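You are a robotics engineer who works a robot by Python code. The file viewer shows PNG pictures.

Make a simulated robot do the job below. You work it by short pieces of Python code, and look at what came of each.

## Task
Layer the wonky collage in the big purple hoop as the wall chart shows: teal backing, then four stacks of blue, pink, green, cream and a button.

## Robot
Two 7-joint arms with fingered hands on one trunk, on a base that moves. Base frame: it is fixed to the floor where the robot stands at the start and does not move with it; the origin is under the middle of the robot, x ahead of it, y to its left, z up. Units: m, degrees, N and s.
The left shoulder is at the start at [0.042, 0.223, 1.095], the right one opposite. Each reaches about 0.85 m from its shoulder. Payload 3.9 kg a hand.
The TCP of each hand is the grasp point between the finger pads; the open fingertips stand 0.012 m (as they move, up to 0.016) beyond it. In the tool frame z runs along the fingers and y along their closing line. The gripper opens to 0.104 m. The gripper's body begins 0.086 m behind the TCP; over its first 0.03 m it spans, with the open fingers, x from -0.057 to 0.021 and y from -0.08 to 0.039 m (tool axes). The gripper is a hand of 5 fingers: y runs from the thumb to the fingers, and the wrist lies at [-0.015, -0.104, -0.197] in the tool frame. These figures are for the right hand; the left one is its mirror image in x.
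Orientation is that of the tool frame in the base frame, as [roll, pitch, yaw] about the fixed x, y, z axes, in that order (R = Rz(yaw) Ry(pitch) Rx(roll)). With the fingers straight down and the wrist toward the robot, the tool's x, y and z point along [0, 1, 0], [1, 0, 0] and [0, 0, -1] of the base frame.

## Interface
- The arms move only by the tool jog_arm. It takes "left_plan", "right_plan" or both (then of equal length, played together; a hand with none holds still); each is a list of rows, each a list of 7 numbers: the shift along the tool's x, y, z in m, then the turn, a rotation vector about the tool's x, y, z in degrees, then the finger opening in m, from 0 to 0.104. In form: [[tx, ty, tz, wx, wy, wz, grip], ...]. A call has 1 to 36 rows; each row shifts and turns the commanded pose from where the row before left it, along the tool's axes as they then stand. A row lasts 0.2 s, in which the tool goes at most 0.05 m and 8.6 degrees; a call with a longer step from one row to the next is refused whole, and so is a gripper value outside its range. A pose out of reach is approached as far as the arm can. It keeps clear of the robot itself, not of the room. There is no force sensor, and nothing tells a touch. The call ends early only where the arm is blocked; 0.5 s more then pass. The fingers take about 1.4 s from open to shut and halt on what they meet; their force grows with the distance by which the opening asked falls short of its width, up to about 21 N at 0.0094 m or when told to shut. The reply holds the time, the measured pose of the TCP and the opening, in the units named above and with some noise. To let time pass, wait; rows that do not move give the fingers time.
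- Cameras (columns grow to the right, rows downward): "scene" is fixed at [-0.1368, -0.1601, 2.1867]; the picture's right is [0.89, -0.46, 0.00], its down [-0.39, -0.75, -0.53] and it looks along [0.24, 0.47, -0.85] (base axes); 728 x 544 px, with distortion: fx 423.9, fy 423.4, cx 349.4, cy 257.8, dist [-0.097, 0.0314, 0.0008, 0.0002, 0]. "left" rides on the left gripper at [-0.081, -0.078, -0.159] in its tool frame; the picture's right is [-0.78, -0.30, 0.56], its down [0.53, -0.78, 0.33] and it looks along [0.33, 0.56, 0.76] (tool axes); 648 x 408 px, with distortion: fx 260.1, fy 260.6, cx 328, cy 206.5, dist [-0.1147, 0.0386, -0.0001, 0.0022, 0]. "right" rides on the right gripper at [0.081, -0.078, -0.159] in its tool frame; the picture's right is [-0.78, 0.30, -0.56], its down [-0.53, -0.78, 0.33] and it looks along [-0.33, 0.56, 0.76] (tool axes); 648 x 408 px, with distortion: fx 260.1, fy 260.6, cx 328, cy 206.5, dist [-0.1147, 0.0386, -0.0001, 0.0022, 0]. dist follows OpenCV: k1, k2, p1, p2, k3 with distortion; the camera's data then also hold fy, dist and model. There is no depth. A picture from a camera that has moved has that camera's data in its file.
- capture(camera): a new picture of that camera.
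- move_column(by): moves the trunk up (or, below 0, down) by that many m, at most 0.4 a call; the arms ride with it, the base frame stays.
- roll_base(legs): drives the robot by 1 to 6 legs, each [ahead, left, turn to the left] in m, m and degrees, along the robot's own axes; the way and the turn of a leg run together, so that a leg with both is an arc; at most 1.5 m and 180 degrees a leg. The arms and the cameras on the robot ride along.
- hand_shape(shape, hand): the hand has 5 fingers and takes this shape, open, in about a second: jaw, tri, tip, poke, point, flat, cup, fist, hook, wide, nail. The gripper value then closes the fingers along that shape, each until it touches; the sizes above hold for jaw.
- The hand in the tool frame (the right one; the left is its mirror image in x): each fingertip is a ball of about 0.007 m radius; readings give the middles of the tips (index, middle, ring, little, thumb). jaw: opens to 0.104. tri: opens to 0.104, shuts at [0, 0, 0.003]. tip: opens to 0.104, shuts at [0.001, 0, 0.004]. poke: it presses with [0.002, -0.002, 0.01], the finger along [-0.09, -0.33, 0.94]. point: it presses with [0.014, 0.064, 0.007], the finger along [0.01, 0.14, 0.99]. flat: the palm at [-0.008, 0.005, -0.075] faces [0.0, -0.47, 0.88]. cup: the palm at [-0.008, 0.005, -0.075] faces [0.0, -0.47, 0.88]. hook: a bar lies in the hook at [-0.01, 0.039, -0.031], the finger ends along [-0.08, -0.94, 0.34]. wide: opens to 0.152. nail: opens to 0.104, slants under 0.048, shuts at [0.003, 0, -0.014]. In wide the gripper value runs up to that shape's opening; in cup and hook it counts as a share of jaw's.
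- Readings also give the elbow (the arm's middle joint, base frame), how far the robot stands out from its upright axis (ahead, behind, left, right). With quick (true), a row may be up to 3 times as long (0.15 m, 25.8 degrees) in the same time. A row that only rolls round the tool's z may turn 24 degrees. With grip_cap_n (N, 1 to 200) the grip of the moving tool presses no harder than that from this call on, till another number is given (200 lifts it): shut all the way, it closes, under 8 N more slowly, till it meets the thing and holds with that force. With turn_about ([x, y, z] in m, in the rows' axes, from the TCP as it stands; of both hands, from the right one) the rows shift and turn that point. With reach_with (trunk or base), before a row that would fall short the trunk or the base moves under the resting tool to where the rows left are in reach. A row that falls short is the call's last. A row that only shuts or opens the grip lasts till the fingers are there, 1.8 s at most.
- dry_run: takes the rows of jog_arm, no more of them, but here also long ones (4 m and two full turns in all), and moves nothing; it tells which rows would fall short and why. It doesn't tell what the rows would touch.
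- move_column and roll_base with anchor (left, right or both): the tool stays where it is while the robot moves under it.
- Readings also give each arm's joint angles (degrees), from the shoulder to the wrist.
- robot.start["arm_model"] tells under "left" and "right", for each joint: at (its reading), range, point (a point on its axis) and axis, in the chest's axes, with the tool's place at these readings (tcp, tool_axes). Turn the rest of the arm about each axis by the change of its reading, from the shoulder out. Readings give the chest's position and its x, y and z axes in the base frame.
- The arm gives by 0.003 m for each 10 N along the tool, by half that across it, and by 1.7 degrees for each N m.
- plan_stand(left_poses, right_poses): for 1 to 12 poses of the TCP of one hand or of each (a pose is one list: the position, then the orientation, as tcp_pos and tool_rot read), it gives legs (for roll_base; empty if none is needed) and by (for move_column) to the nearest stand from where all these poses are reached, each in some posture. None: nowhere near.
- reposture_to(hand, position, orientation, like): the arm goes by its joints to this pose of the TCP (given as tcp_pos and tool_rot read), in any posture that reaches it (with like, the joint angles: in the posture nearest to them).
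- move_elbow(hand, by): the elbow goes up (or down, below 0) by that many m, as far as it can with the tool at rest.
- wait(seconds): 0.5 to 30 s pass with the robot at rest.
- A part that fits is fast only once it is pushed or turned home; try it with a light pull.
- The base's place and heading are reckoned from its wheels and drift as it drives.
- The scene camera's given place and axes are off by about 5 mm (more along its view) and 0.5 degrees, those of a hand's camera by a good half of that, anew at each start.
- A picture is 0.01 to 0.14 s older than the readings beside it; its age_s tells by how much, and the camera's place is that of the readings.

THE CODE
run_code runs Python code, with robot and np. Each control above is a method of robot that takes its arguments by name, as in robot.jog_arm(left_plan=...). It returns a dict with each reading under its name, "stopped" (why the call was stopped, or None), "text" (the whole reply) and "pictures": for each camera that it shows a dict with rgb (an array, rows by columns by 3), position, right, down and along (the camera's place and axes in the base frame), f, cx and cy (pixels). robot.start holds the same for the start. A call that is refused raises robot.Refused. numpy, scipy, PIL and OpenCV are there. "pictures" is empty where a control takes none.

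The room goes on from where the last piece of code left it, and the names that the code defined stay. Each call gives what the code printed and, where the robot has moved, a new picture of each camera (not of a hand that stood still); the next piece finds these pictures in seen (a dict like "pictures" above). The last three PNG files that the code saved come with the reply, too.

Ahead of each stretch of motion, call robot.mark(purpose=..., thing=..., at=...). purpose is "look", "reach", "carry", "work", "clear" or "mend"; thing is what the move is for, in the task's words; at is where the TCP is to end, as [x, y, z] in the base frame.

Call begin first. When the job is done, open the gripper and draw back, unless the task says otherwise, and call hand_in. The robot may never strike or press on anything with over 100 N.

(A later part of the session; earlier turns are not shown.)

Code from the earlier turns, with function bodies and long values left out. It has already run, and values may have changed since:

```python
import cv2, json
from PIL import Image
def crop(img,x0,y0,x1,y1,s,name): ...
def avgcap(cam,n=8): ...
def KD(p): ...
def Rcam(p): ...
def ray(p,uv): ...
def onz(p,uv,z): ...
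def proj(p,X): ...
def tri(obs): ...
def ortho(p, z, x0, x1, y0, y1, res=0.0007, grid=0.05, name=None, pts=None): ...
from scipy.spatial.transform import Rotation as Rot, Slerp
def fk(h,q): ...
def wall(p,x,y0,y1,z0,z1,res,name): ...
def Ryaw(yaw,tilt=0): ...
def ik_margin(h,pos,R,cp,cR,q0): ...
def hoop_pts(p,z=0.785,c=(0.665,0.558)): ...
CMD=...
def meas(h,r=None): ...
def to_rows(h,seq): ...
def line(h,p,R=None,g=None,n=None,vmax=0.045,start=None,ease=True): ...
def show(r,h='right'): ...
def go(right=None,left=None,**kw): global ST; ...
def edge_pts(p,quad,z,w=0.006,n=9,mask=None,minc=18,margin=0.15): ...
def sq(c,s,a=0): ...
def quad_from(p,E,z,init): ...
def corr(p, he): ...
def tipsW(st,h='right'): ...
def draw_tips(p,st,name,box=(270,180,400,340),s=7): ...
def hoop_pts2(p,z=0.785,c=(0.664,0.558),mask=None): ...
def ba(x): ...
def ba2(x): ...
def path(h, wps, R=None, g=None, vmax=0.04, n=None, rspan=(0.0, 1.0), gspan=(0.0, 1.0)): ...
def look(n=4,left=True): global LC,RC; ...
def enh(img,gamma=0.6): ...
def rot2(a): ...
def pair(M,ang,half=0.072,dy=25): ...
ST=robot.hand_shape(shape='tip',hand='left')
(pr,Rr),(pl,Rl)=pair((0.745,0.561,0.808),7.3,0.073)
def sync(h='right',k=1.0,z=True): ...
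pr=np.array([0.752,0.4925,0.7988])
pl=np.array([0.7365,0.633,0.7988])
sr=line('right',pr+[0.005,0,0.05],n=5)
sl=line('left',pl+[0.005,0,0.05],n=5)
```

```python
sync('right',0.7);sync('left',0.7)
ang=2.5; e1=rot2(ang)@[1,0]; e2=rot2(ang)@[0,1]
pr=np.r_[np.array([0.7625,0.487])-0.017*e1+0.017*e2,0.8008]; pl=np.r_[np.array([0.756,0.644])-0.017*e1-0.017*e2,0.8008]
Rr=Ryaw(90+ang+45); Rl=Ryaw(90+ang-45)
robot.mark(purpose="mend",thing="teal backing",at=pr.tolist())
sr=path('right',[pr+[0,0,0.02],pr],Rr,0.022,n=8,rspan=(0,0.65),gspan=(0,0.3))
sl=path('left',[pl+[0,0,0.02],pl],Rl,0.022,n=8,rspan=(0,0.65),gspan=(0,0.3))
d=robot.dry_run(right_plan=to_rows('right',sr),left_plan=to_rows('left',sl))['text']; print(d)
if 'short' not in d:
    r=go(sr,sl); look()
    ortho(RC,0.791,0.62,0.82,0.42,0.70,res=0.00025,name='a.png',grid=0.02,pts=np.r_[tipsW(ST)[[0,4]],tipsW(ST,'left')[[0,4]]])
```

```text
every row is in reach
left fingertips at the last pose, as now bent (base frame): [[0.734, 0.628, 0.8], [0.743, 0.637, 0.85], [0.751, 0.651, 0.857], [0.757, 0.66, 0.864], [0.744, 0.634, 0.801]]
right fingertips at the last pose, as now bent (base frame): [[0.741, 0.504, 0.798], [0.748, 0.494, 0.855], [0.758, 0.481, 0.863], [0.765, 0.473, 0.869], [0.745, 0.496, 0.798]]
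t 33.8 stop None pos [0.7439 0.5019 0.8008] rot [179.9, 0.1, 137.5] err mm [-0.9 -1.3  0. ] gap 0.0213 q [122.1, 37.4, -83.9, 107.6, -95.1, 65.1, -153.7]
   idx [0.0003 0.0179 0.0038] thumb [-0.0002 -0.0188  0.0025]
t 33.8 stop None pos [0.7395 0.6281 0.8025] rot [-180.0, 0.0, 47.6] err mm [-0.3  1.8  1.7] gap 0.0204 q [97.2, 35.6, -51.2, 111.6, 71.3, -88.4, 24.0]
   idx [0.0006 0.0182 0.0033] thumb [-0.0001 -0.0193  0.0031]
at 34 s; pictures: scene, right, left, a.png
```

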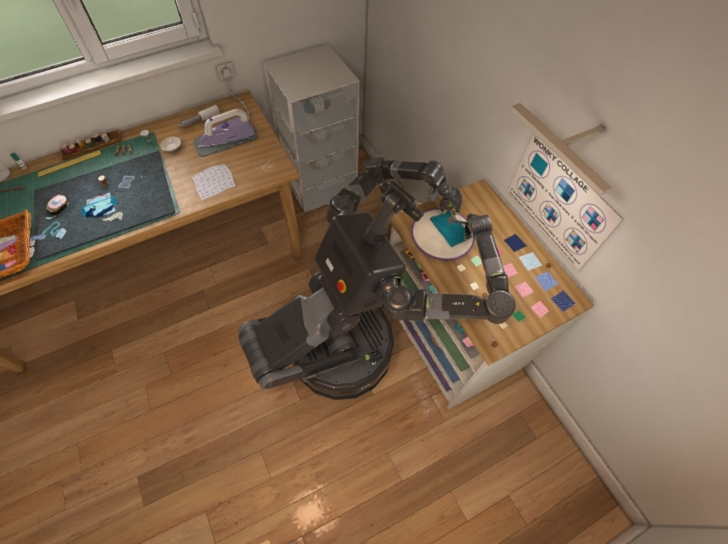

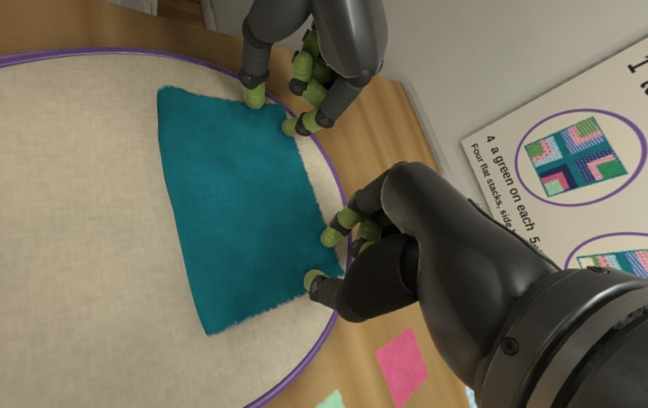

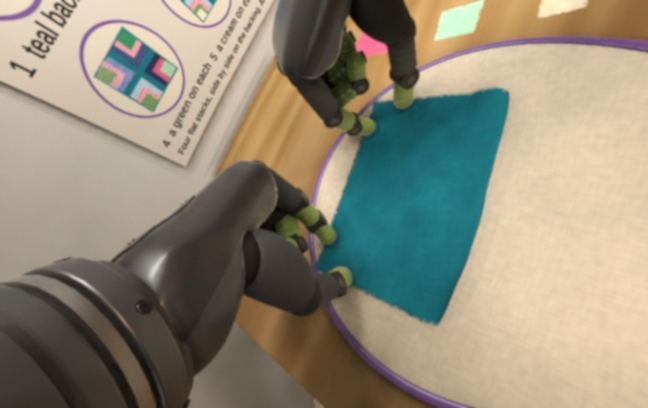

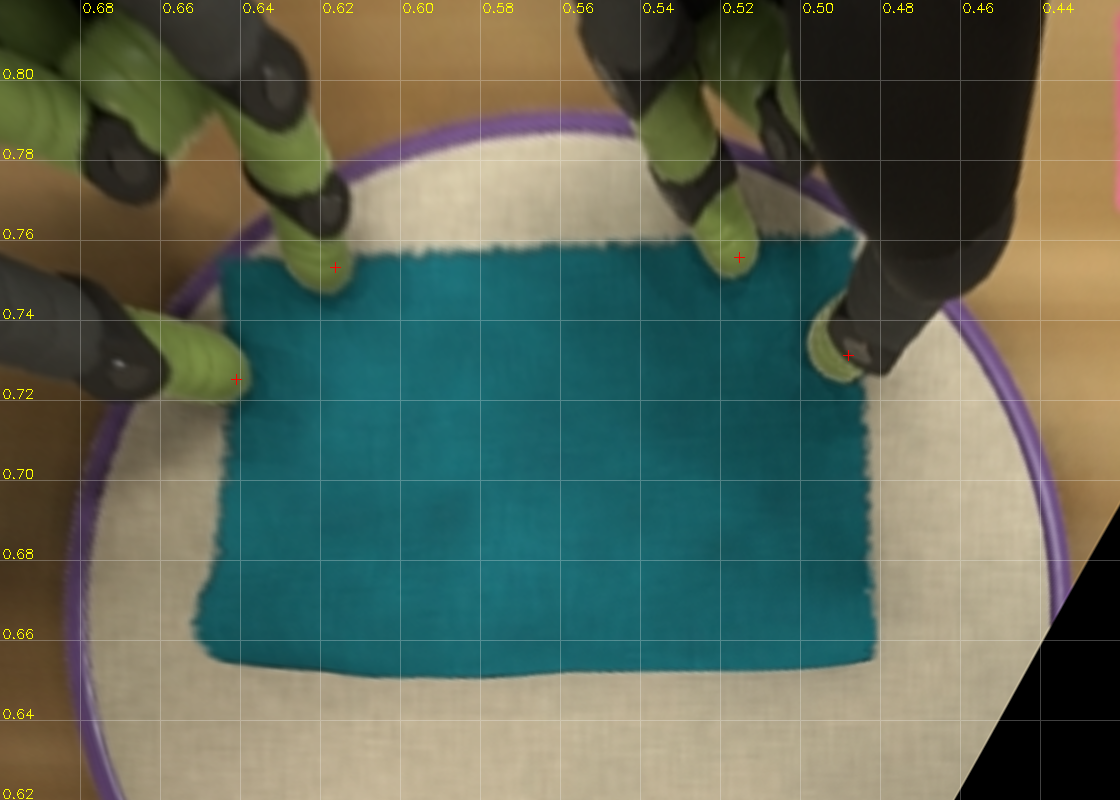

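```python
pr[2]=0.799; pl[2]=0.7993
gs=(0.022,0.016,0.010,0.004,0.0)
r=go([(pr.copy(),Rr,g) for g in gs],[(pl.copy(),Rl,g) for g in gs]); look()
crop(enh(RC['rgb']),150,60,390,340,4,'a.png'); crop(enh(LC['rgb']),280,60,520,340,4,'b.png')
```

```text
t 36.0 stop None pos [0.7438 0.5038 0.8026] rot [179.8, 0.0, 137.5] err mm [-1.   0.6  3.6] gap 0.0001 q [122.0, 37.2, -83.9, 107.5, -95.2, 65.0, -153.6]
   idx [0.0002 0.005  0.0048] thumb [-0.0015 -0.0048  0.0035]
t 36.0 stop None pos [0.7393 0.6277 0.8005] rot [-180.0, 0.0, 47.6] err mm [-0.5  1.4  1.2] gap 0.003 q [96.9, 35.6, -51.3, 111.7, 71.1, -88.3, 24.0]
   idx [-0.002   0.0056  0.0023] thumb [ 0.0019 -0.0045  0.0011]
at 37 s; pictures: scene, right, left, a.png, b.png
```

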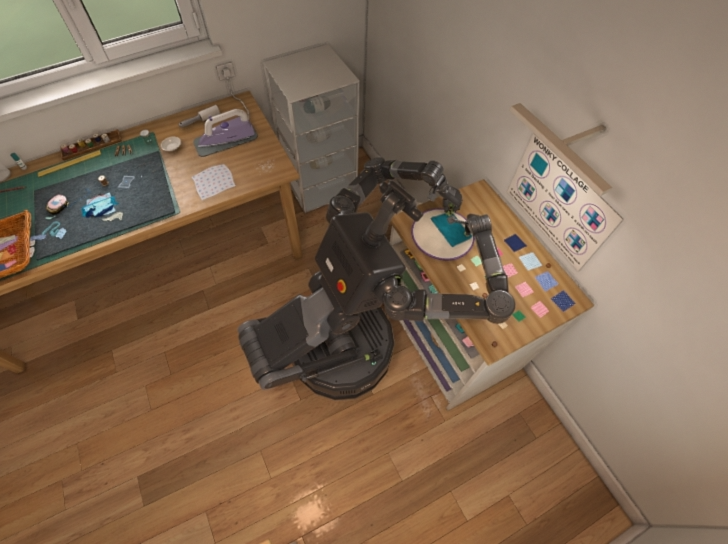

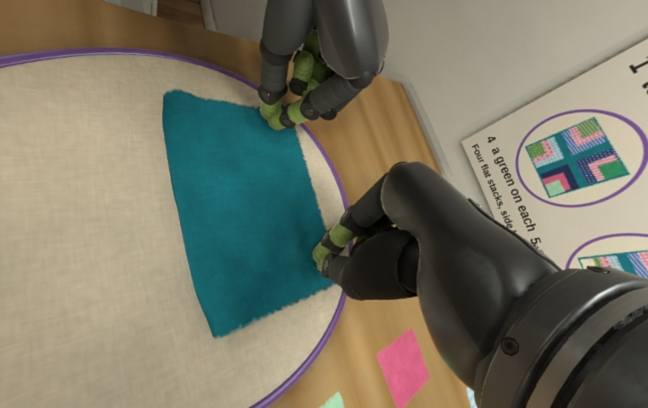

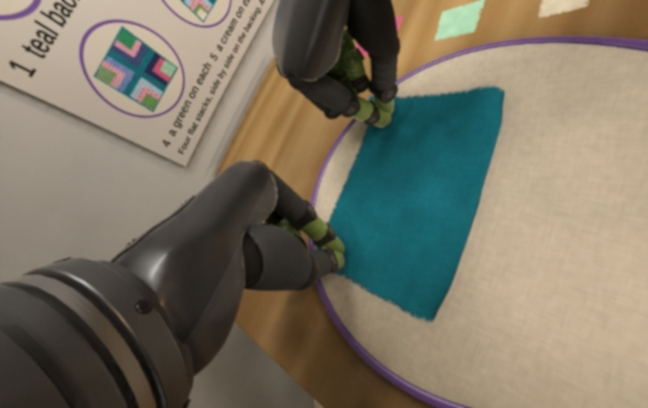

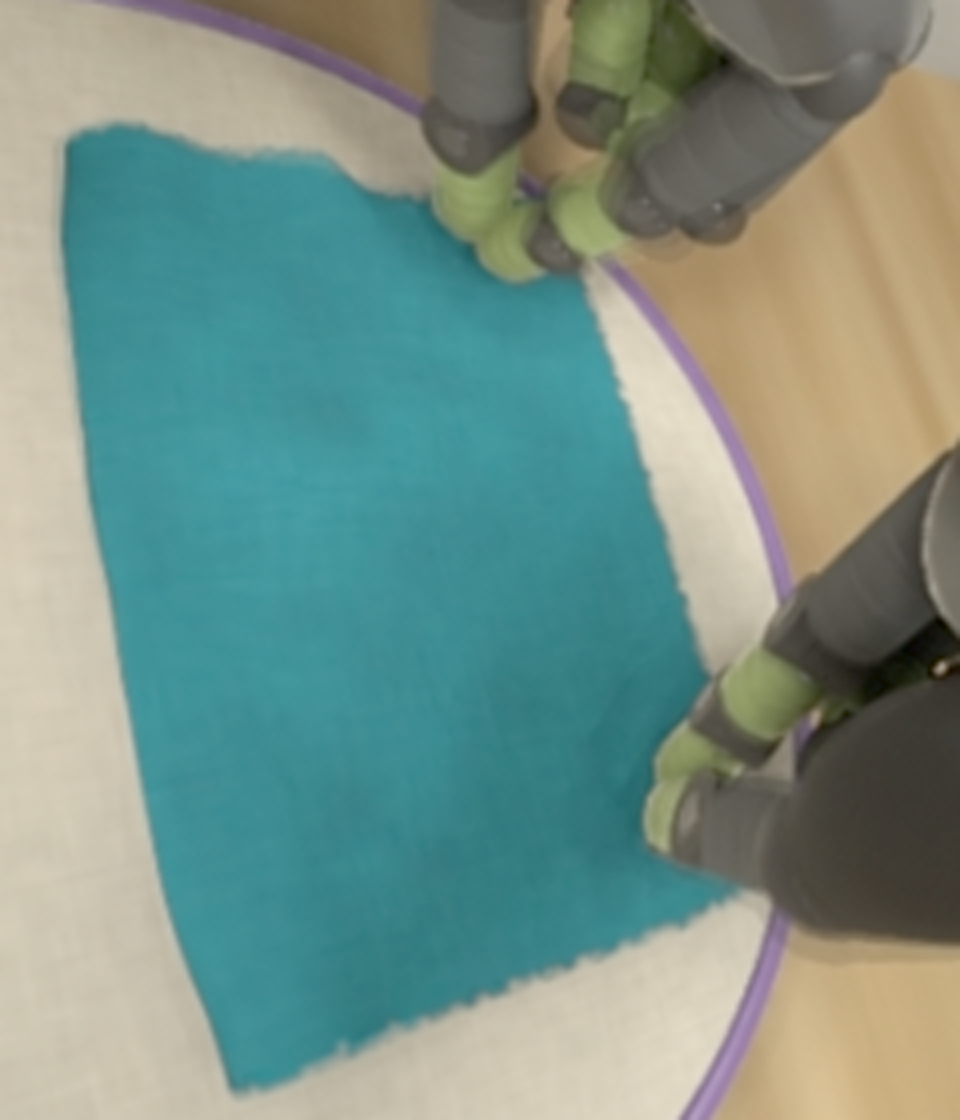

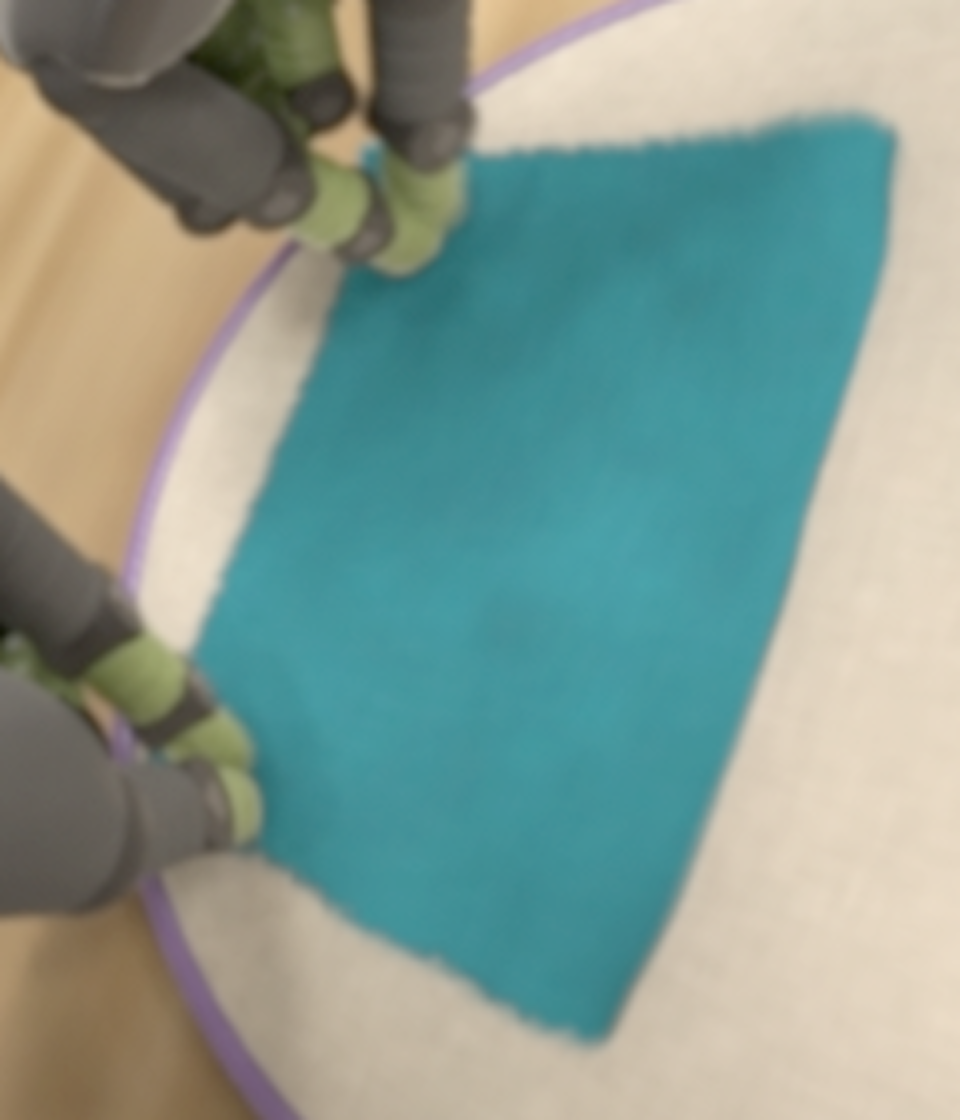

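```python
look(8)
crop(enh(RC['rgb']),220,70,340,160,10,'a.png'); crop(enh(LC['rgb']),330,70,450,160,10,'b.png')
ortho(RC,0.791,0.62,0.82,0.42,0.70,res=0.00025,name='c.png',grid=0.02,pts=np.r_[tipsW(ST)[[0,4]],tipsW(ST,'left')[[0,4]]])
print(robot.dry_run(right_plan=[[0,0,0,0,0,0,0]],left_plan=[[0,0,0,0,0,0,0]])['text'])
```

```text
every row is in reach
left fingertips at the last pose, as now bent (base frame): [[0.74, 0.624, 0.796], [0.742, 0.637, 0.85], [0.751, 0.651, 0.858], [0.757, 0.66, 0.865], [0.741, 0.633, 0.798]]
right fingertips at the last pose, as now bent (base frame): [[0.744, 0.505, 0.796], [0.747, 0.493, 0.852], [0.757, 0.48, 0.86], [0.765, 0.472, 0.865], [0.745, 0.498, 0.797]]
at 37 s; pictures: scene, a.png, b.png, c.png
```

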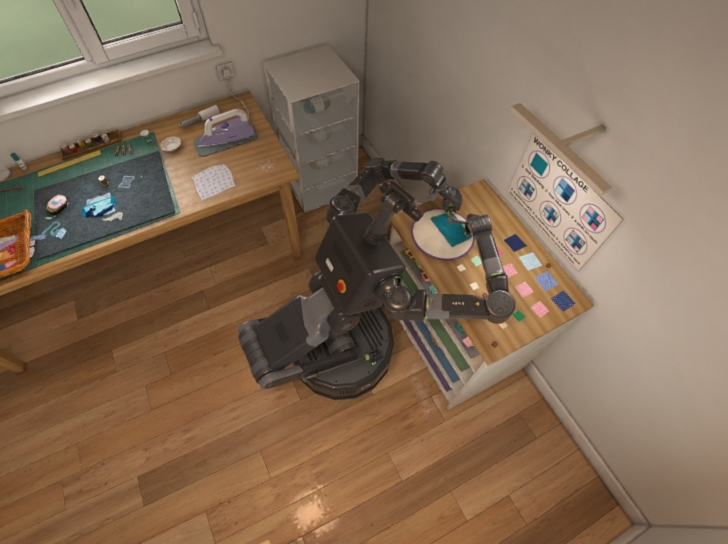

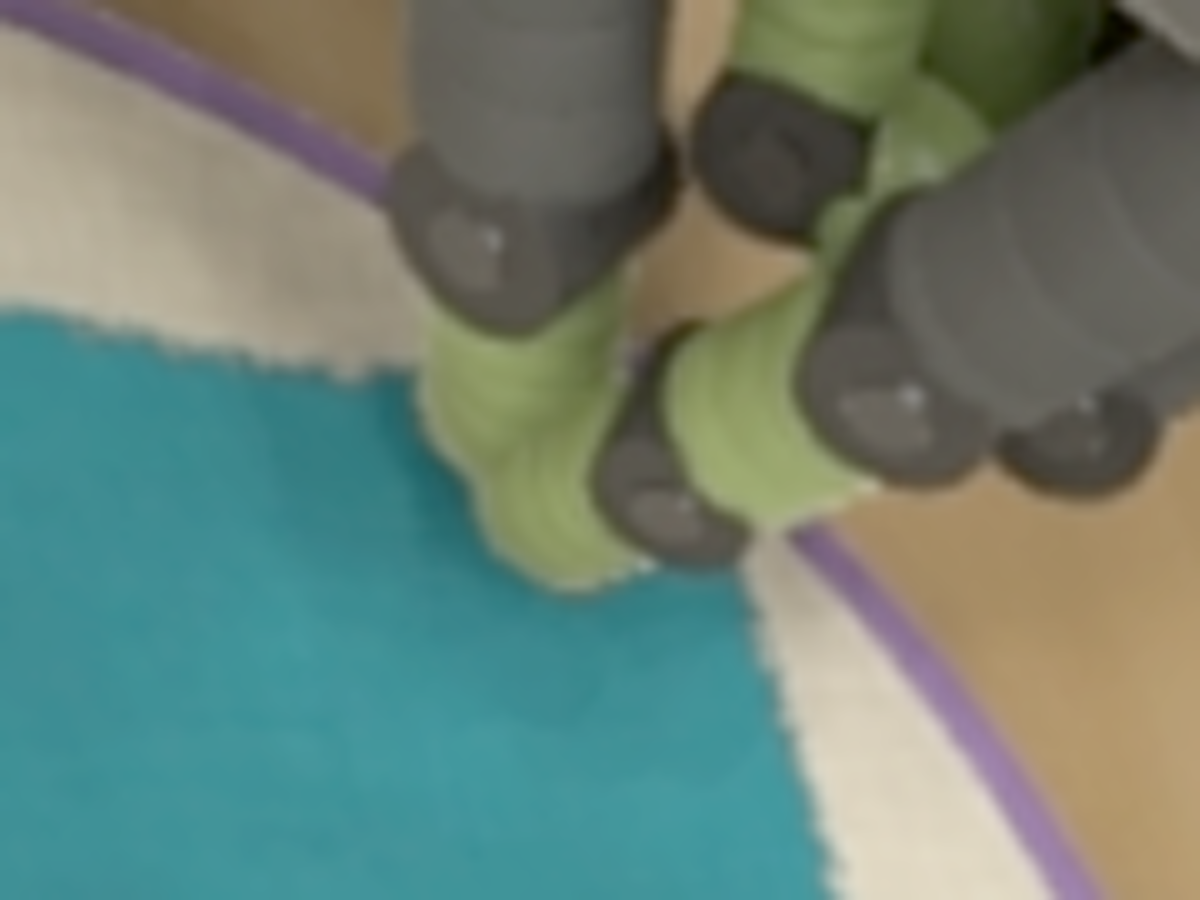

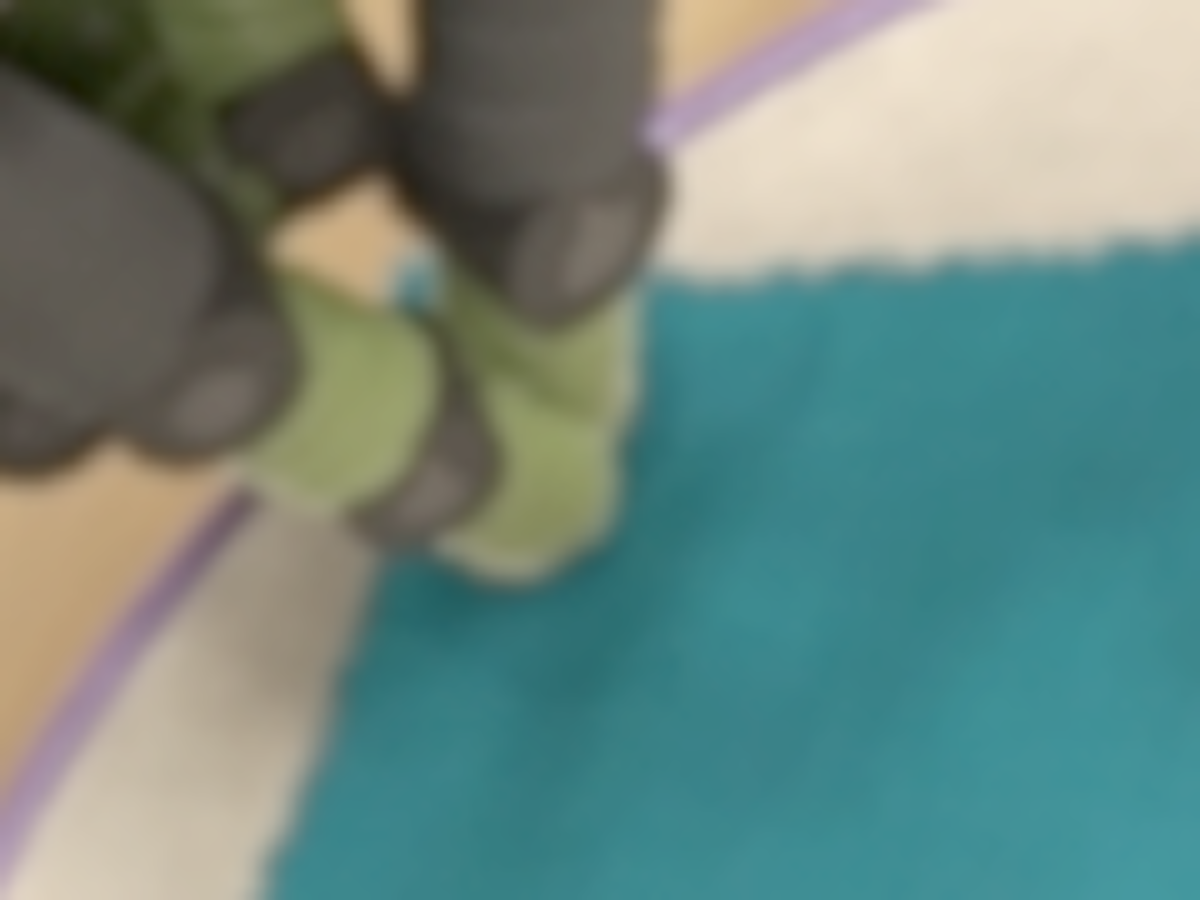

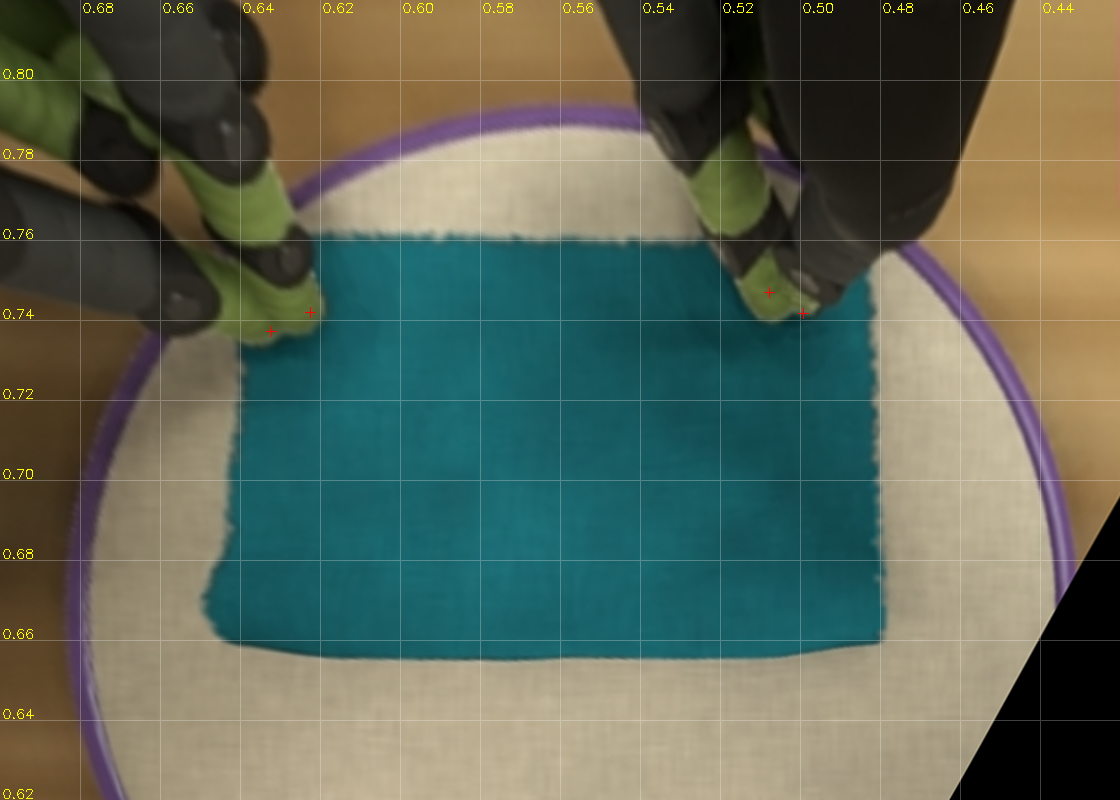

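```python
def campose(h,p,R,ref):
    s=1 if h=='right' else -1
    q=dict(ref); q['position']=np.array(p)+R@np.array([0.081*s,-0.078,-0.159])
    q['right']=R@np.array([-0.78,0.30*s,-0.56*s]); q['down']=R@np.array([-0.53*s,-0.78,0.33]); q['along']=R@np.array([-0.33*s,0.56,0.76]); return q
POBS=np.array([0.69,0.84,0.875]); ROBS=Ryaw(25)@Rot.from_euler('x',-22,degrees=True).as_matrix()
v=campose('left',POBS,ROBS,LC); print(v['position'],np.round(proj(v,[[0.58,0.56,0.95],[0.58,0.56,0.79],[0.75,0.56,0.79],[0.75,0.64,0.79],[0.58,0.64,0.79],[0.75,0.48,0.85],[0.9,0.3,0.8]])))
pt=np.array([0.7275,0.562,0.7982])
robot.mark(purpose="mend",thing="teal backing",at=pt.tolist())
sl=path('left',[pl+[-0.003,0.012,0.025],[0.715,0.73,0.865],POBS],ROBS,0.03,n=14,rspan=(0.15,1),gspan=(0.3,0.8))
sl=[(p,R,g) for p,R,g in sl]
pre=[pr+[0,0,0.004*(i+1)] for i in range(3)]
sr=path('right',[pr+[-0.001,0.002,0.018],[0.735,0.535,0.826],pt+[0,-0.002,0.016],pt],Ryaw(90),0.04,n=14,rspan=(0.3,0.85),gspan=(0.25,0.5))
d=robot.dry_run(right_plan=to_rows('right',sr),left_plan=to_rows('left',sl))['text']; print(d)
if 'short' not in d:
    r=go(sr,sl); look()
    ortho(RC,0.790,0.62,0.82,0.42,0.70,res=0.00025,name='a.png',grid=0.02,pts=tipsW(ST)[[0,4]])
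```

```text
[0.56085299 0.92529432 0.99320292] [[436. -35.]
 [487.  91.]
 [379. 139.]
 [371. 171.]
 [496. 125.]
 [368.  88.]
 [343. 100.]]
every row is in reach
left fingertips at the last pose, as now bent (base frame): [[0.689, 0.837, 0.873], [0.687, 0.866, 0.92], [0.7, 0.878, 0.926], [0.708, 0.886, 0.932], [0.693, 0.845, 0.873]]
right fingertips at the last pose, as now bent (base frame): [[0.728, 0.563, 0.796], [0.722, 0.552, 0.852], [0.719, 0.536, 0.86], [0.718, 0.525, 0.865], [0.724, 0.557, 0.797]]
t 40.2 stop None pos [0.7268 0.5631 0.8016] rot [180.0, -0.2, 90.0] err mm [-0.7  1.1  3.4] gap 0.039 q [129.8, 17.4, -91.2, 107.9, -110.2, 88.9, -89.1]
   idx [-0.0004  0.0272  0.0038] thumb [-0.0001 -0.0277  0.0027]
t 40.2 stop None pos [0.6888 0.844  0.8765] rot [157.6, 0.0, 25.4] err mm [-1.2  4.   1.5] gap 0.0296 q [69.9, 71.0, -14.7, 103.6, 120.5, -77.8, -34.2]
   idx [0.0004 0.0218 0.0041] thumb [ 0.0006 -0.0225  0.0029]
at 40 s; pictures: scene, right, left, a.png
```

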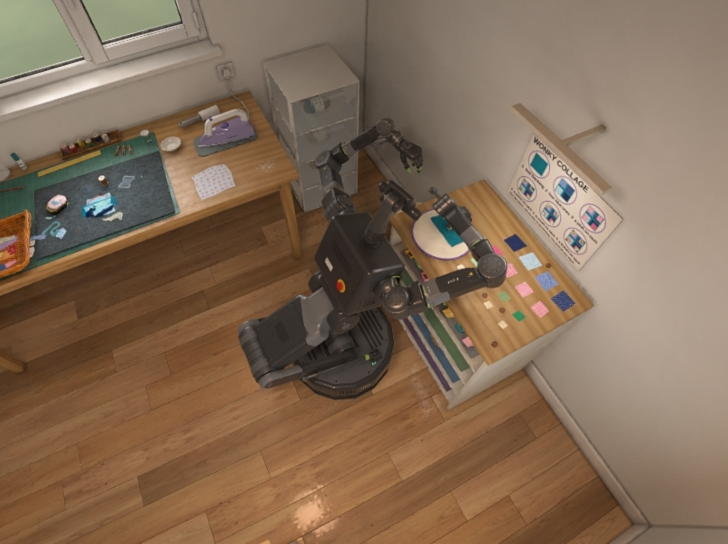

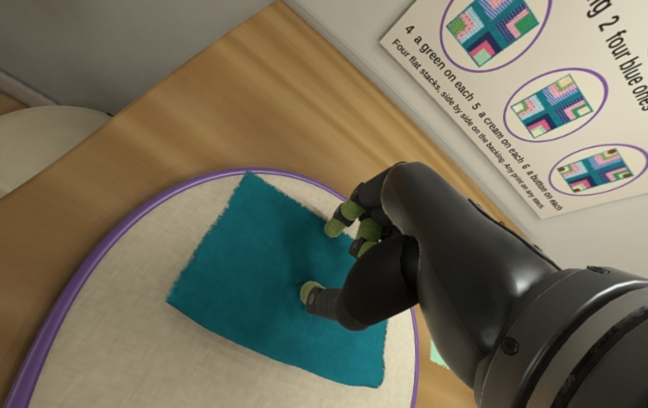

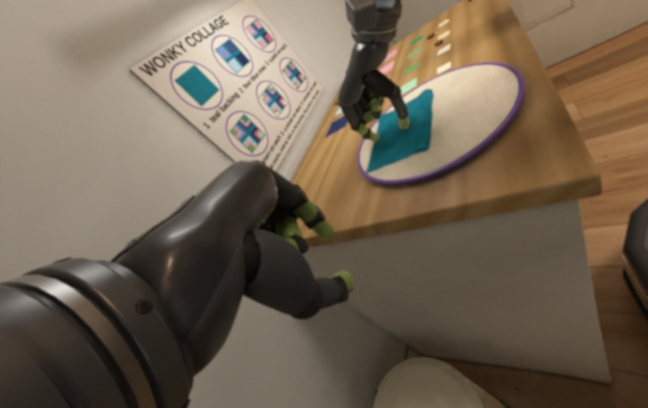

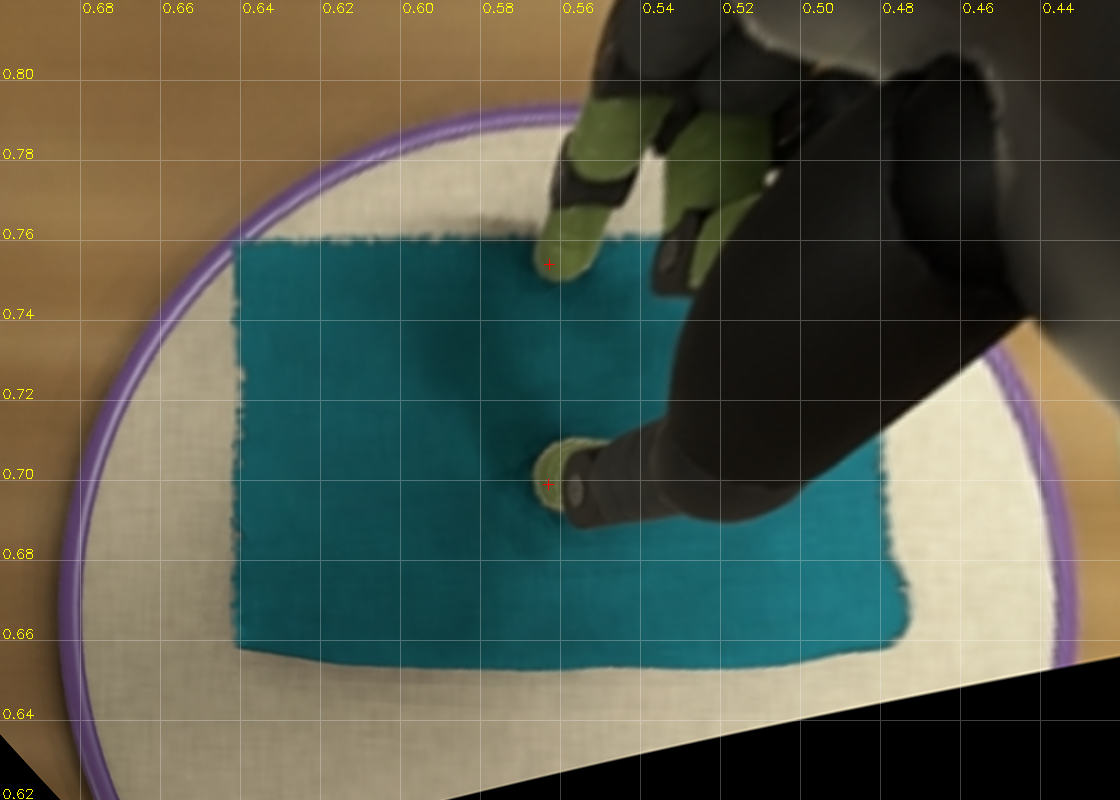

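```python
R=CMD['right']['R']
r=go([(pt,R,0.032),(pt,R,0.024),(pt,R,0.018)]); look(3)
A1=enh(RC['rgb'])[150:350,200:400].copy(); B1=enh(LC['rgb'])[80:180,340:440].copy()
r=go([(pt,R,0.012),(pt,R,0.006),(pt,R,0.0)]); look(3)
A2=enh(RC['rgb'])[150:350,200:400].copy(); B2=enh(LC['rgb'])[80:180,340:440].copy()
def up(a,s): return cv2.resize(a,None,fx=s,fy=s,interpolation=cv2.INTER_CUBIC)
Image.fromarray(np.vstack([np.hstack([up(A1,3.5),up(A2,3.5)]),np.hstack([up(B1,7),up(B2,7)])])).save('a.png')
```

```text
t 41.6 stop None pos [0.7261 0.5625 0.8003] rot [180.0, -0.1, 90.1] err mm [-1.4  0.5  2.1] gap 0.0124 q [129.7, 17.4, -91.3, 108.0, -110.3, 88.9, -89.0]
   idx [0.0017 0.0067 0.0016] thumb [ 0.0003 -0.0077  0.0016]
t 43.2 stop None pos [0.7262 0.5626 0.8006] rot [180.0, -0.2, 90.1] err mm [-1.3  0.6  2.4] gap 0.0077 q [129.7, 17.5, -91.3, 108.0, -110.3, 88.8, -89.0]
   idx [0.0006 0.0074 0.0024] thumb [-0.0001 -0.0065  0.0003]
at 43 s; pictures: scene, right, a.png
```

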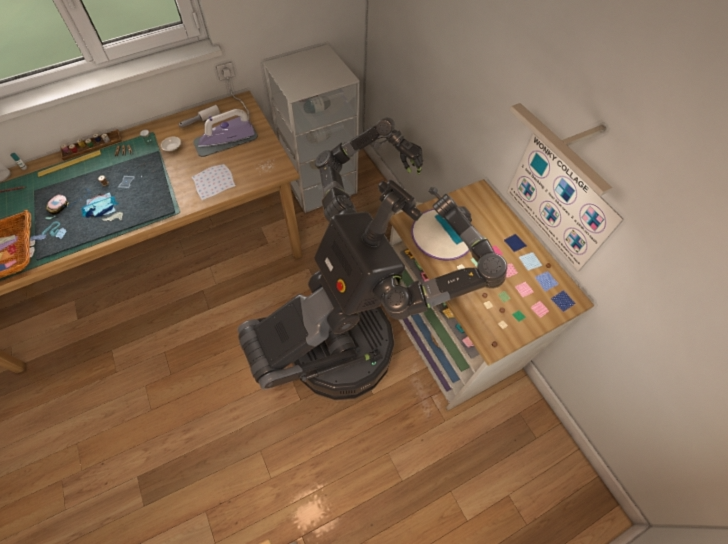

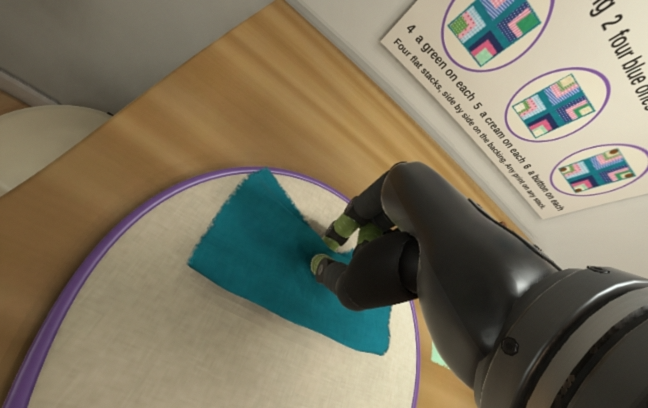

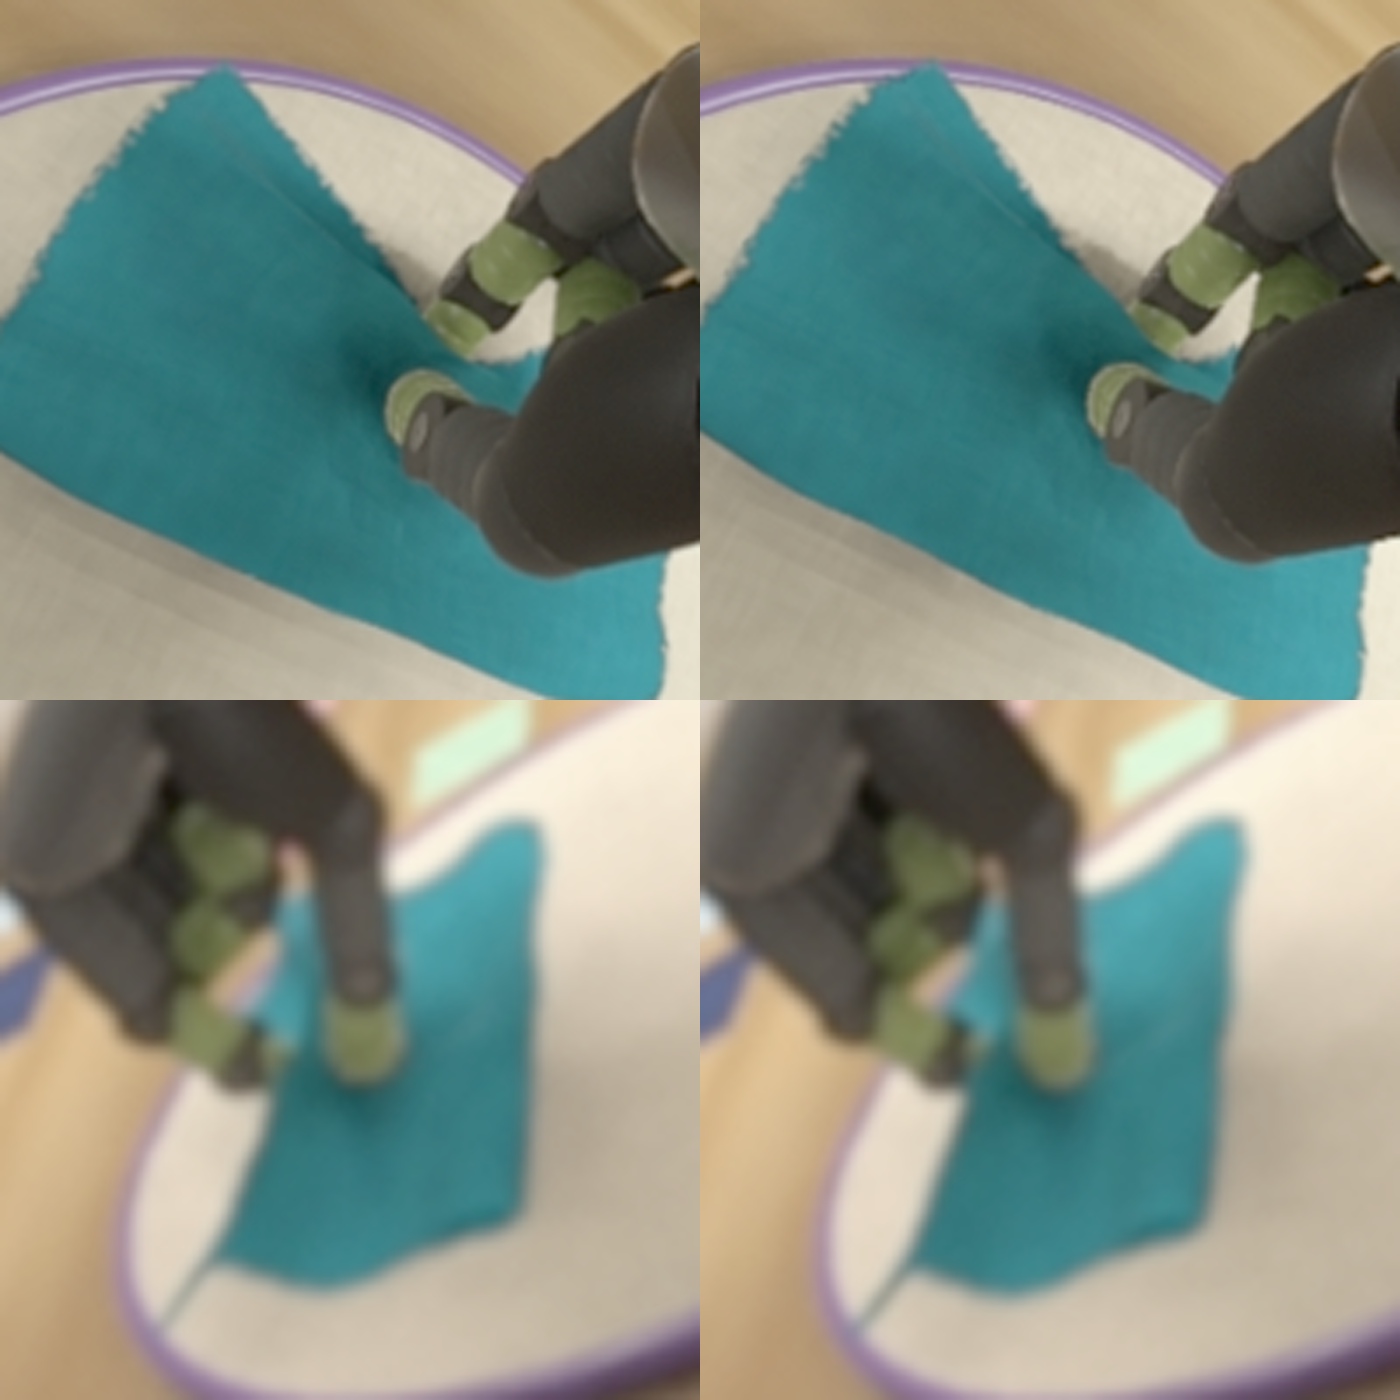

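```python
robot.mark(purpose="mend",thing="teal backing",at=[0.60,0.558,0.945])
seq=path('right',[[0.728,0.561,0.87],[0.69,0.56,0.935],[0.60,0.558,0.948]],Ryaw(90),vmax=0.03)
d=robot.dry_run(right_plan=to_rows('right',seq))['text']; print(d,len(seq))
if 'short' not in d:
    r=go(seq); look(3)
    crop(enh(LC['rgb']),340,0,560,190,5,'a.png'); crop(enh(RC['rgb']),180,150,420,400,4,'b.png')
```

```text
right hand would fall short: row 13 (row 13: the arm would meet the robot's body; short by 0.004 m and 0.0 degrees; the last pose is in reach with the trunk moved by 0.05 m; with reach_with the robot looks for a place from which the rows are in reach)
right fingertips at the last pose, as now bent (base frame): [[0.606, 0.558, 0.946], [0.595, 0.549, 1.004], [0.593, 0.532, 1.011], [0.593, 0.521, 1.017], [0.593, 0.557, 0.947]] 13
at 43 s; pictures: scene
```

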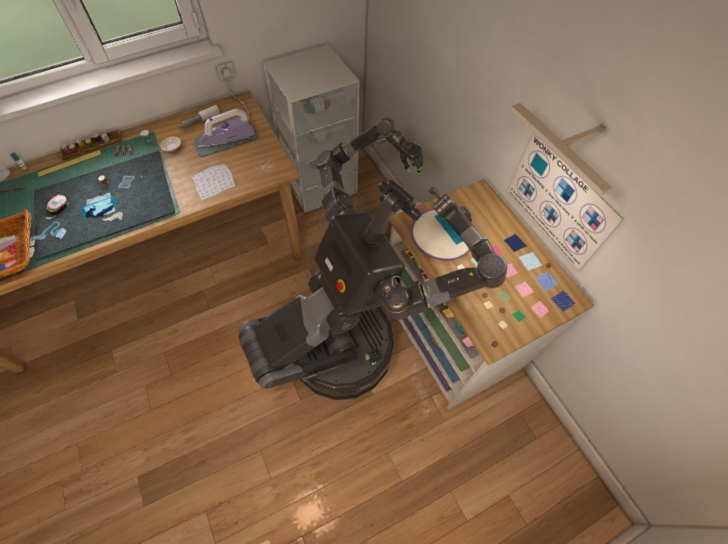

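```python
robot.mark(purpose="mend",thing="teal backing",at=[0.63,0.558,0.942])
seq=path('right',[[0.728,0.561,0.87],[0.695,0.56,0.932],[0.63,0.558,0.942]],Ryaw(90),vmax=0.03)
d=robot.dry_run(right_plan=to_rows('right',seq))['text']; print(d,len(seq))
if 'short' not in d:
    r=go(seq); look(3)
    crop(enh(LC['rgb']),340,0,560,190,5,'a.png'); crop(enh(RC['rgb']),180,150,420,400,4,'b.png')
```

```text
every row is in reach
right fingertips at the last pose, as now bent (base frame): [[0.636, 0.558, 0.941], [0.625, 0.549, 0.998], [0.623, 0.532, 1.005], [0.623, 0.521, 1.011], [0.623, 0.557, 0.941]] 11
t 46.8 stop None pos [0.6283 0.5565 0.9439] rot [180.0, -0.1, 90.1] err mm [-1.7 -1.5  1.9] gap 0.0063 q [147.3, 17.2, -76.8, 110.5, -87.9, 102.4, -86.7]
   idx [0.0002 0.0071 0.0028] thumb [-0.0001 -0.0065  0.0003]
at 47 s; pictures: scene, right, a.png, b.png
```

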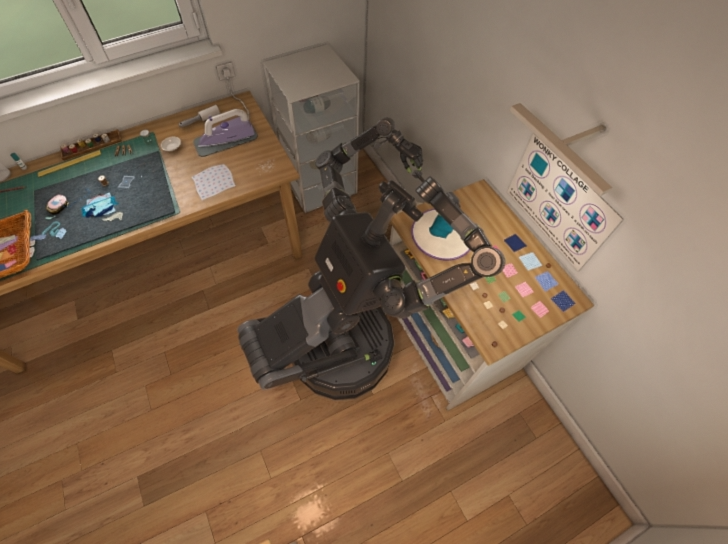

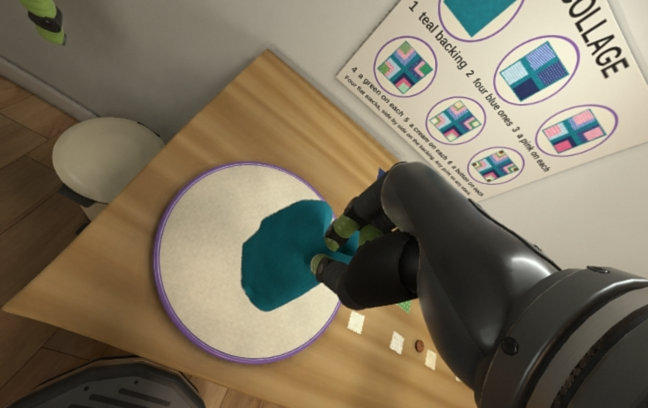

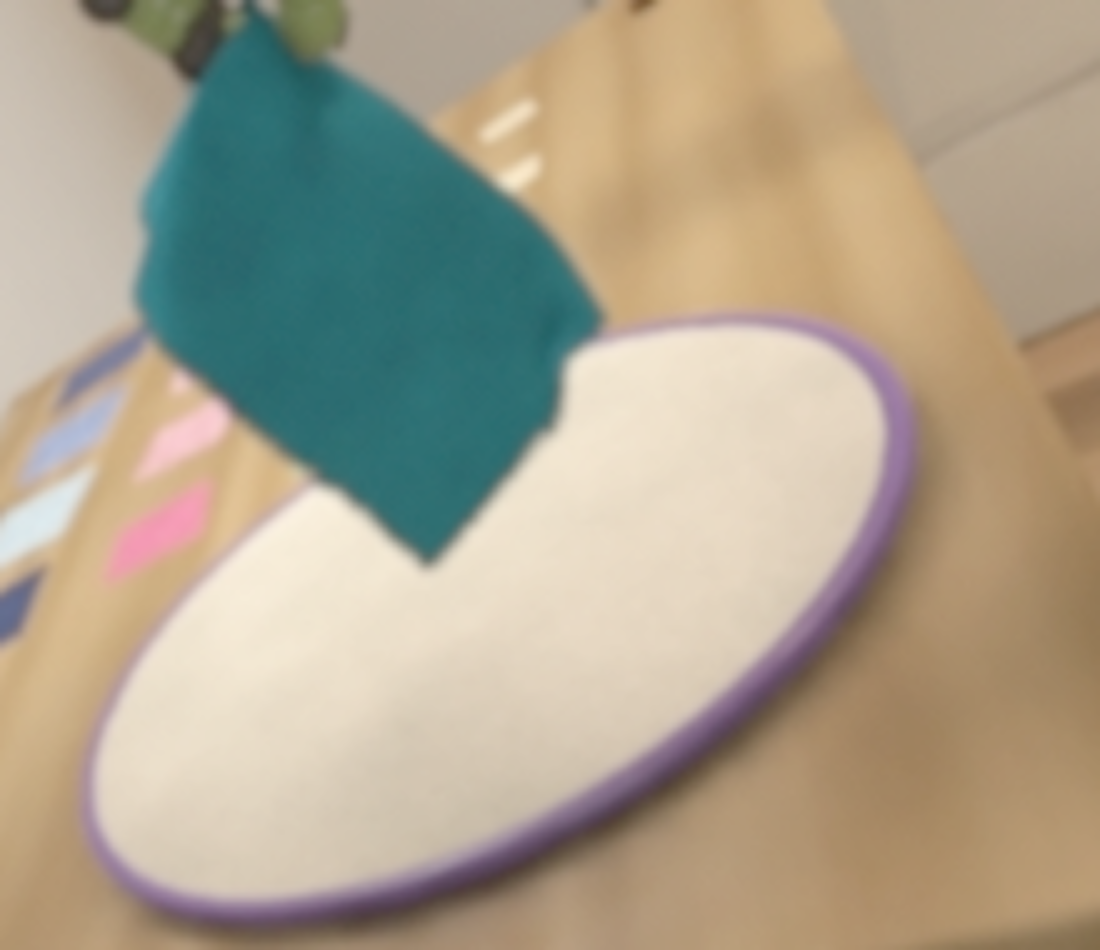

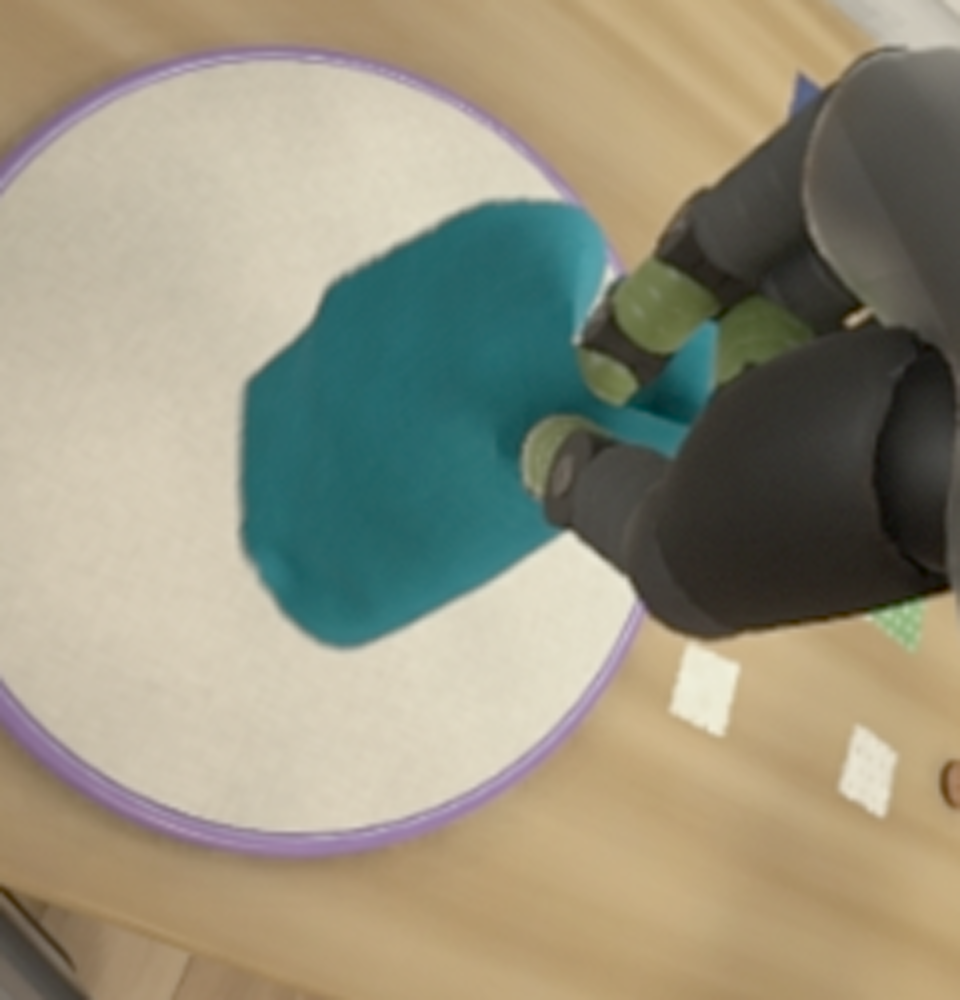

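```python
look(8); SC=avgcap('scene',8)
for nm,l,r_ in [('near-left corner',(425.5,113),(241,246)),('front bottom',(460,64),(266,311)),('kink',(450,85),(241,283)),('far-left',(367,58),(305,200))]:
    print(nm,tri([(LC,l),(RC,r_)]))
crop(enh(SC['rgb']),400,190,500,270,10,'a.png')
crop(enh(LC['rgb']),350,0,480,130,8,'b.png'); crop(enh(RC['rgb']),225,180,375,330,7,'c.png')
```

```text
near-left corner (array([0.65004026, 0.59482107, 0.81678914]), [array([ 2. , -0.4]), array([ 1. , -2.1])])
front bottom (array([0.59525837, 0.54411337, 0.8355199 ]), [array([ 1. , -0.4]), array([ 0.5, -1.2])])
kink (array([0.61092167, 0.57904678, 0.83069736]), [array([ 1.8, -0.6]), array([ 1., -2.])])
far-left (array([0.68228912, 0.57962347, 0.91616532]), [array([ 2. , -0.2]), array([ 1.1, -2.7])])
at 48 s; pictures: a.png, b.png, c.png
```

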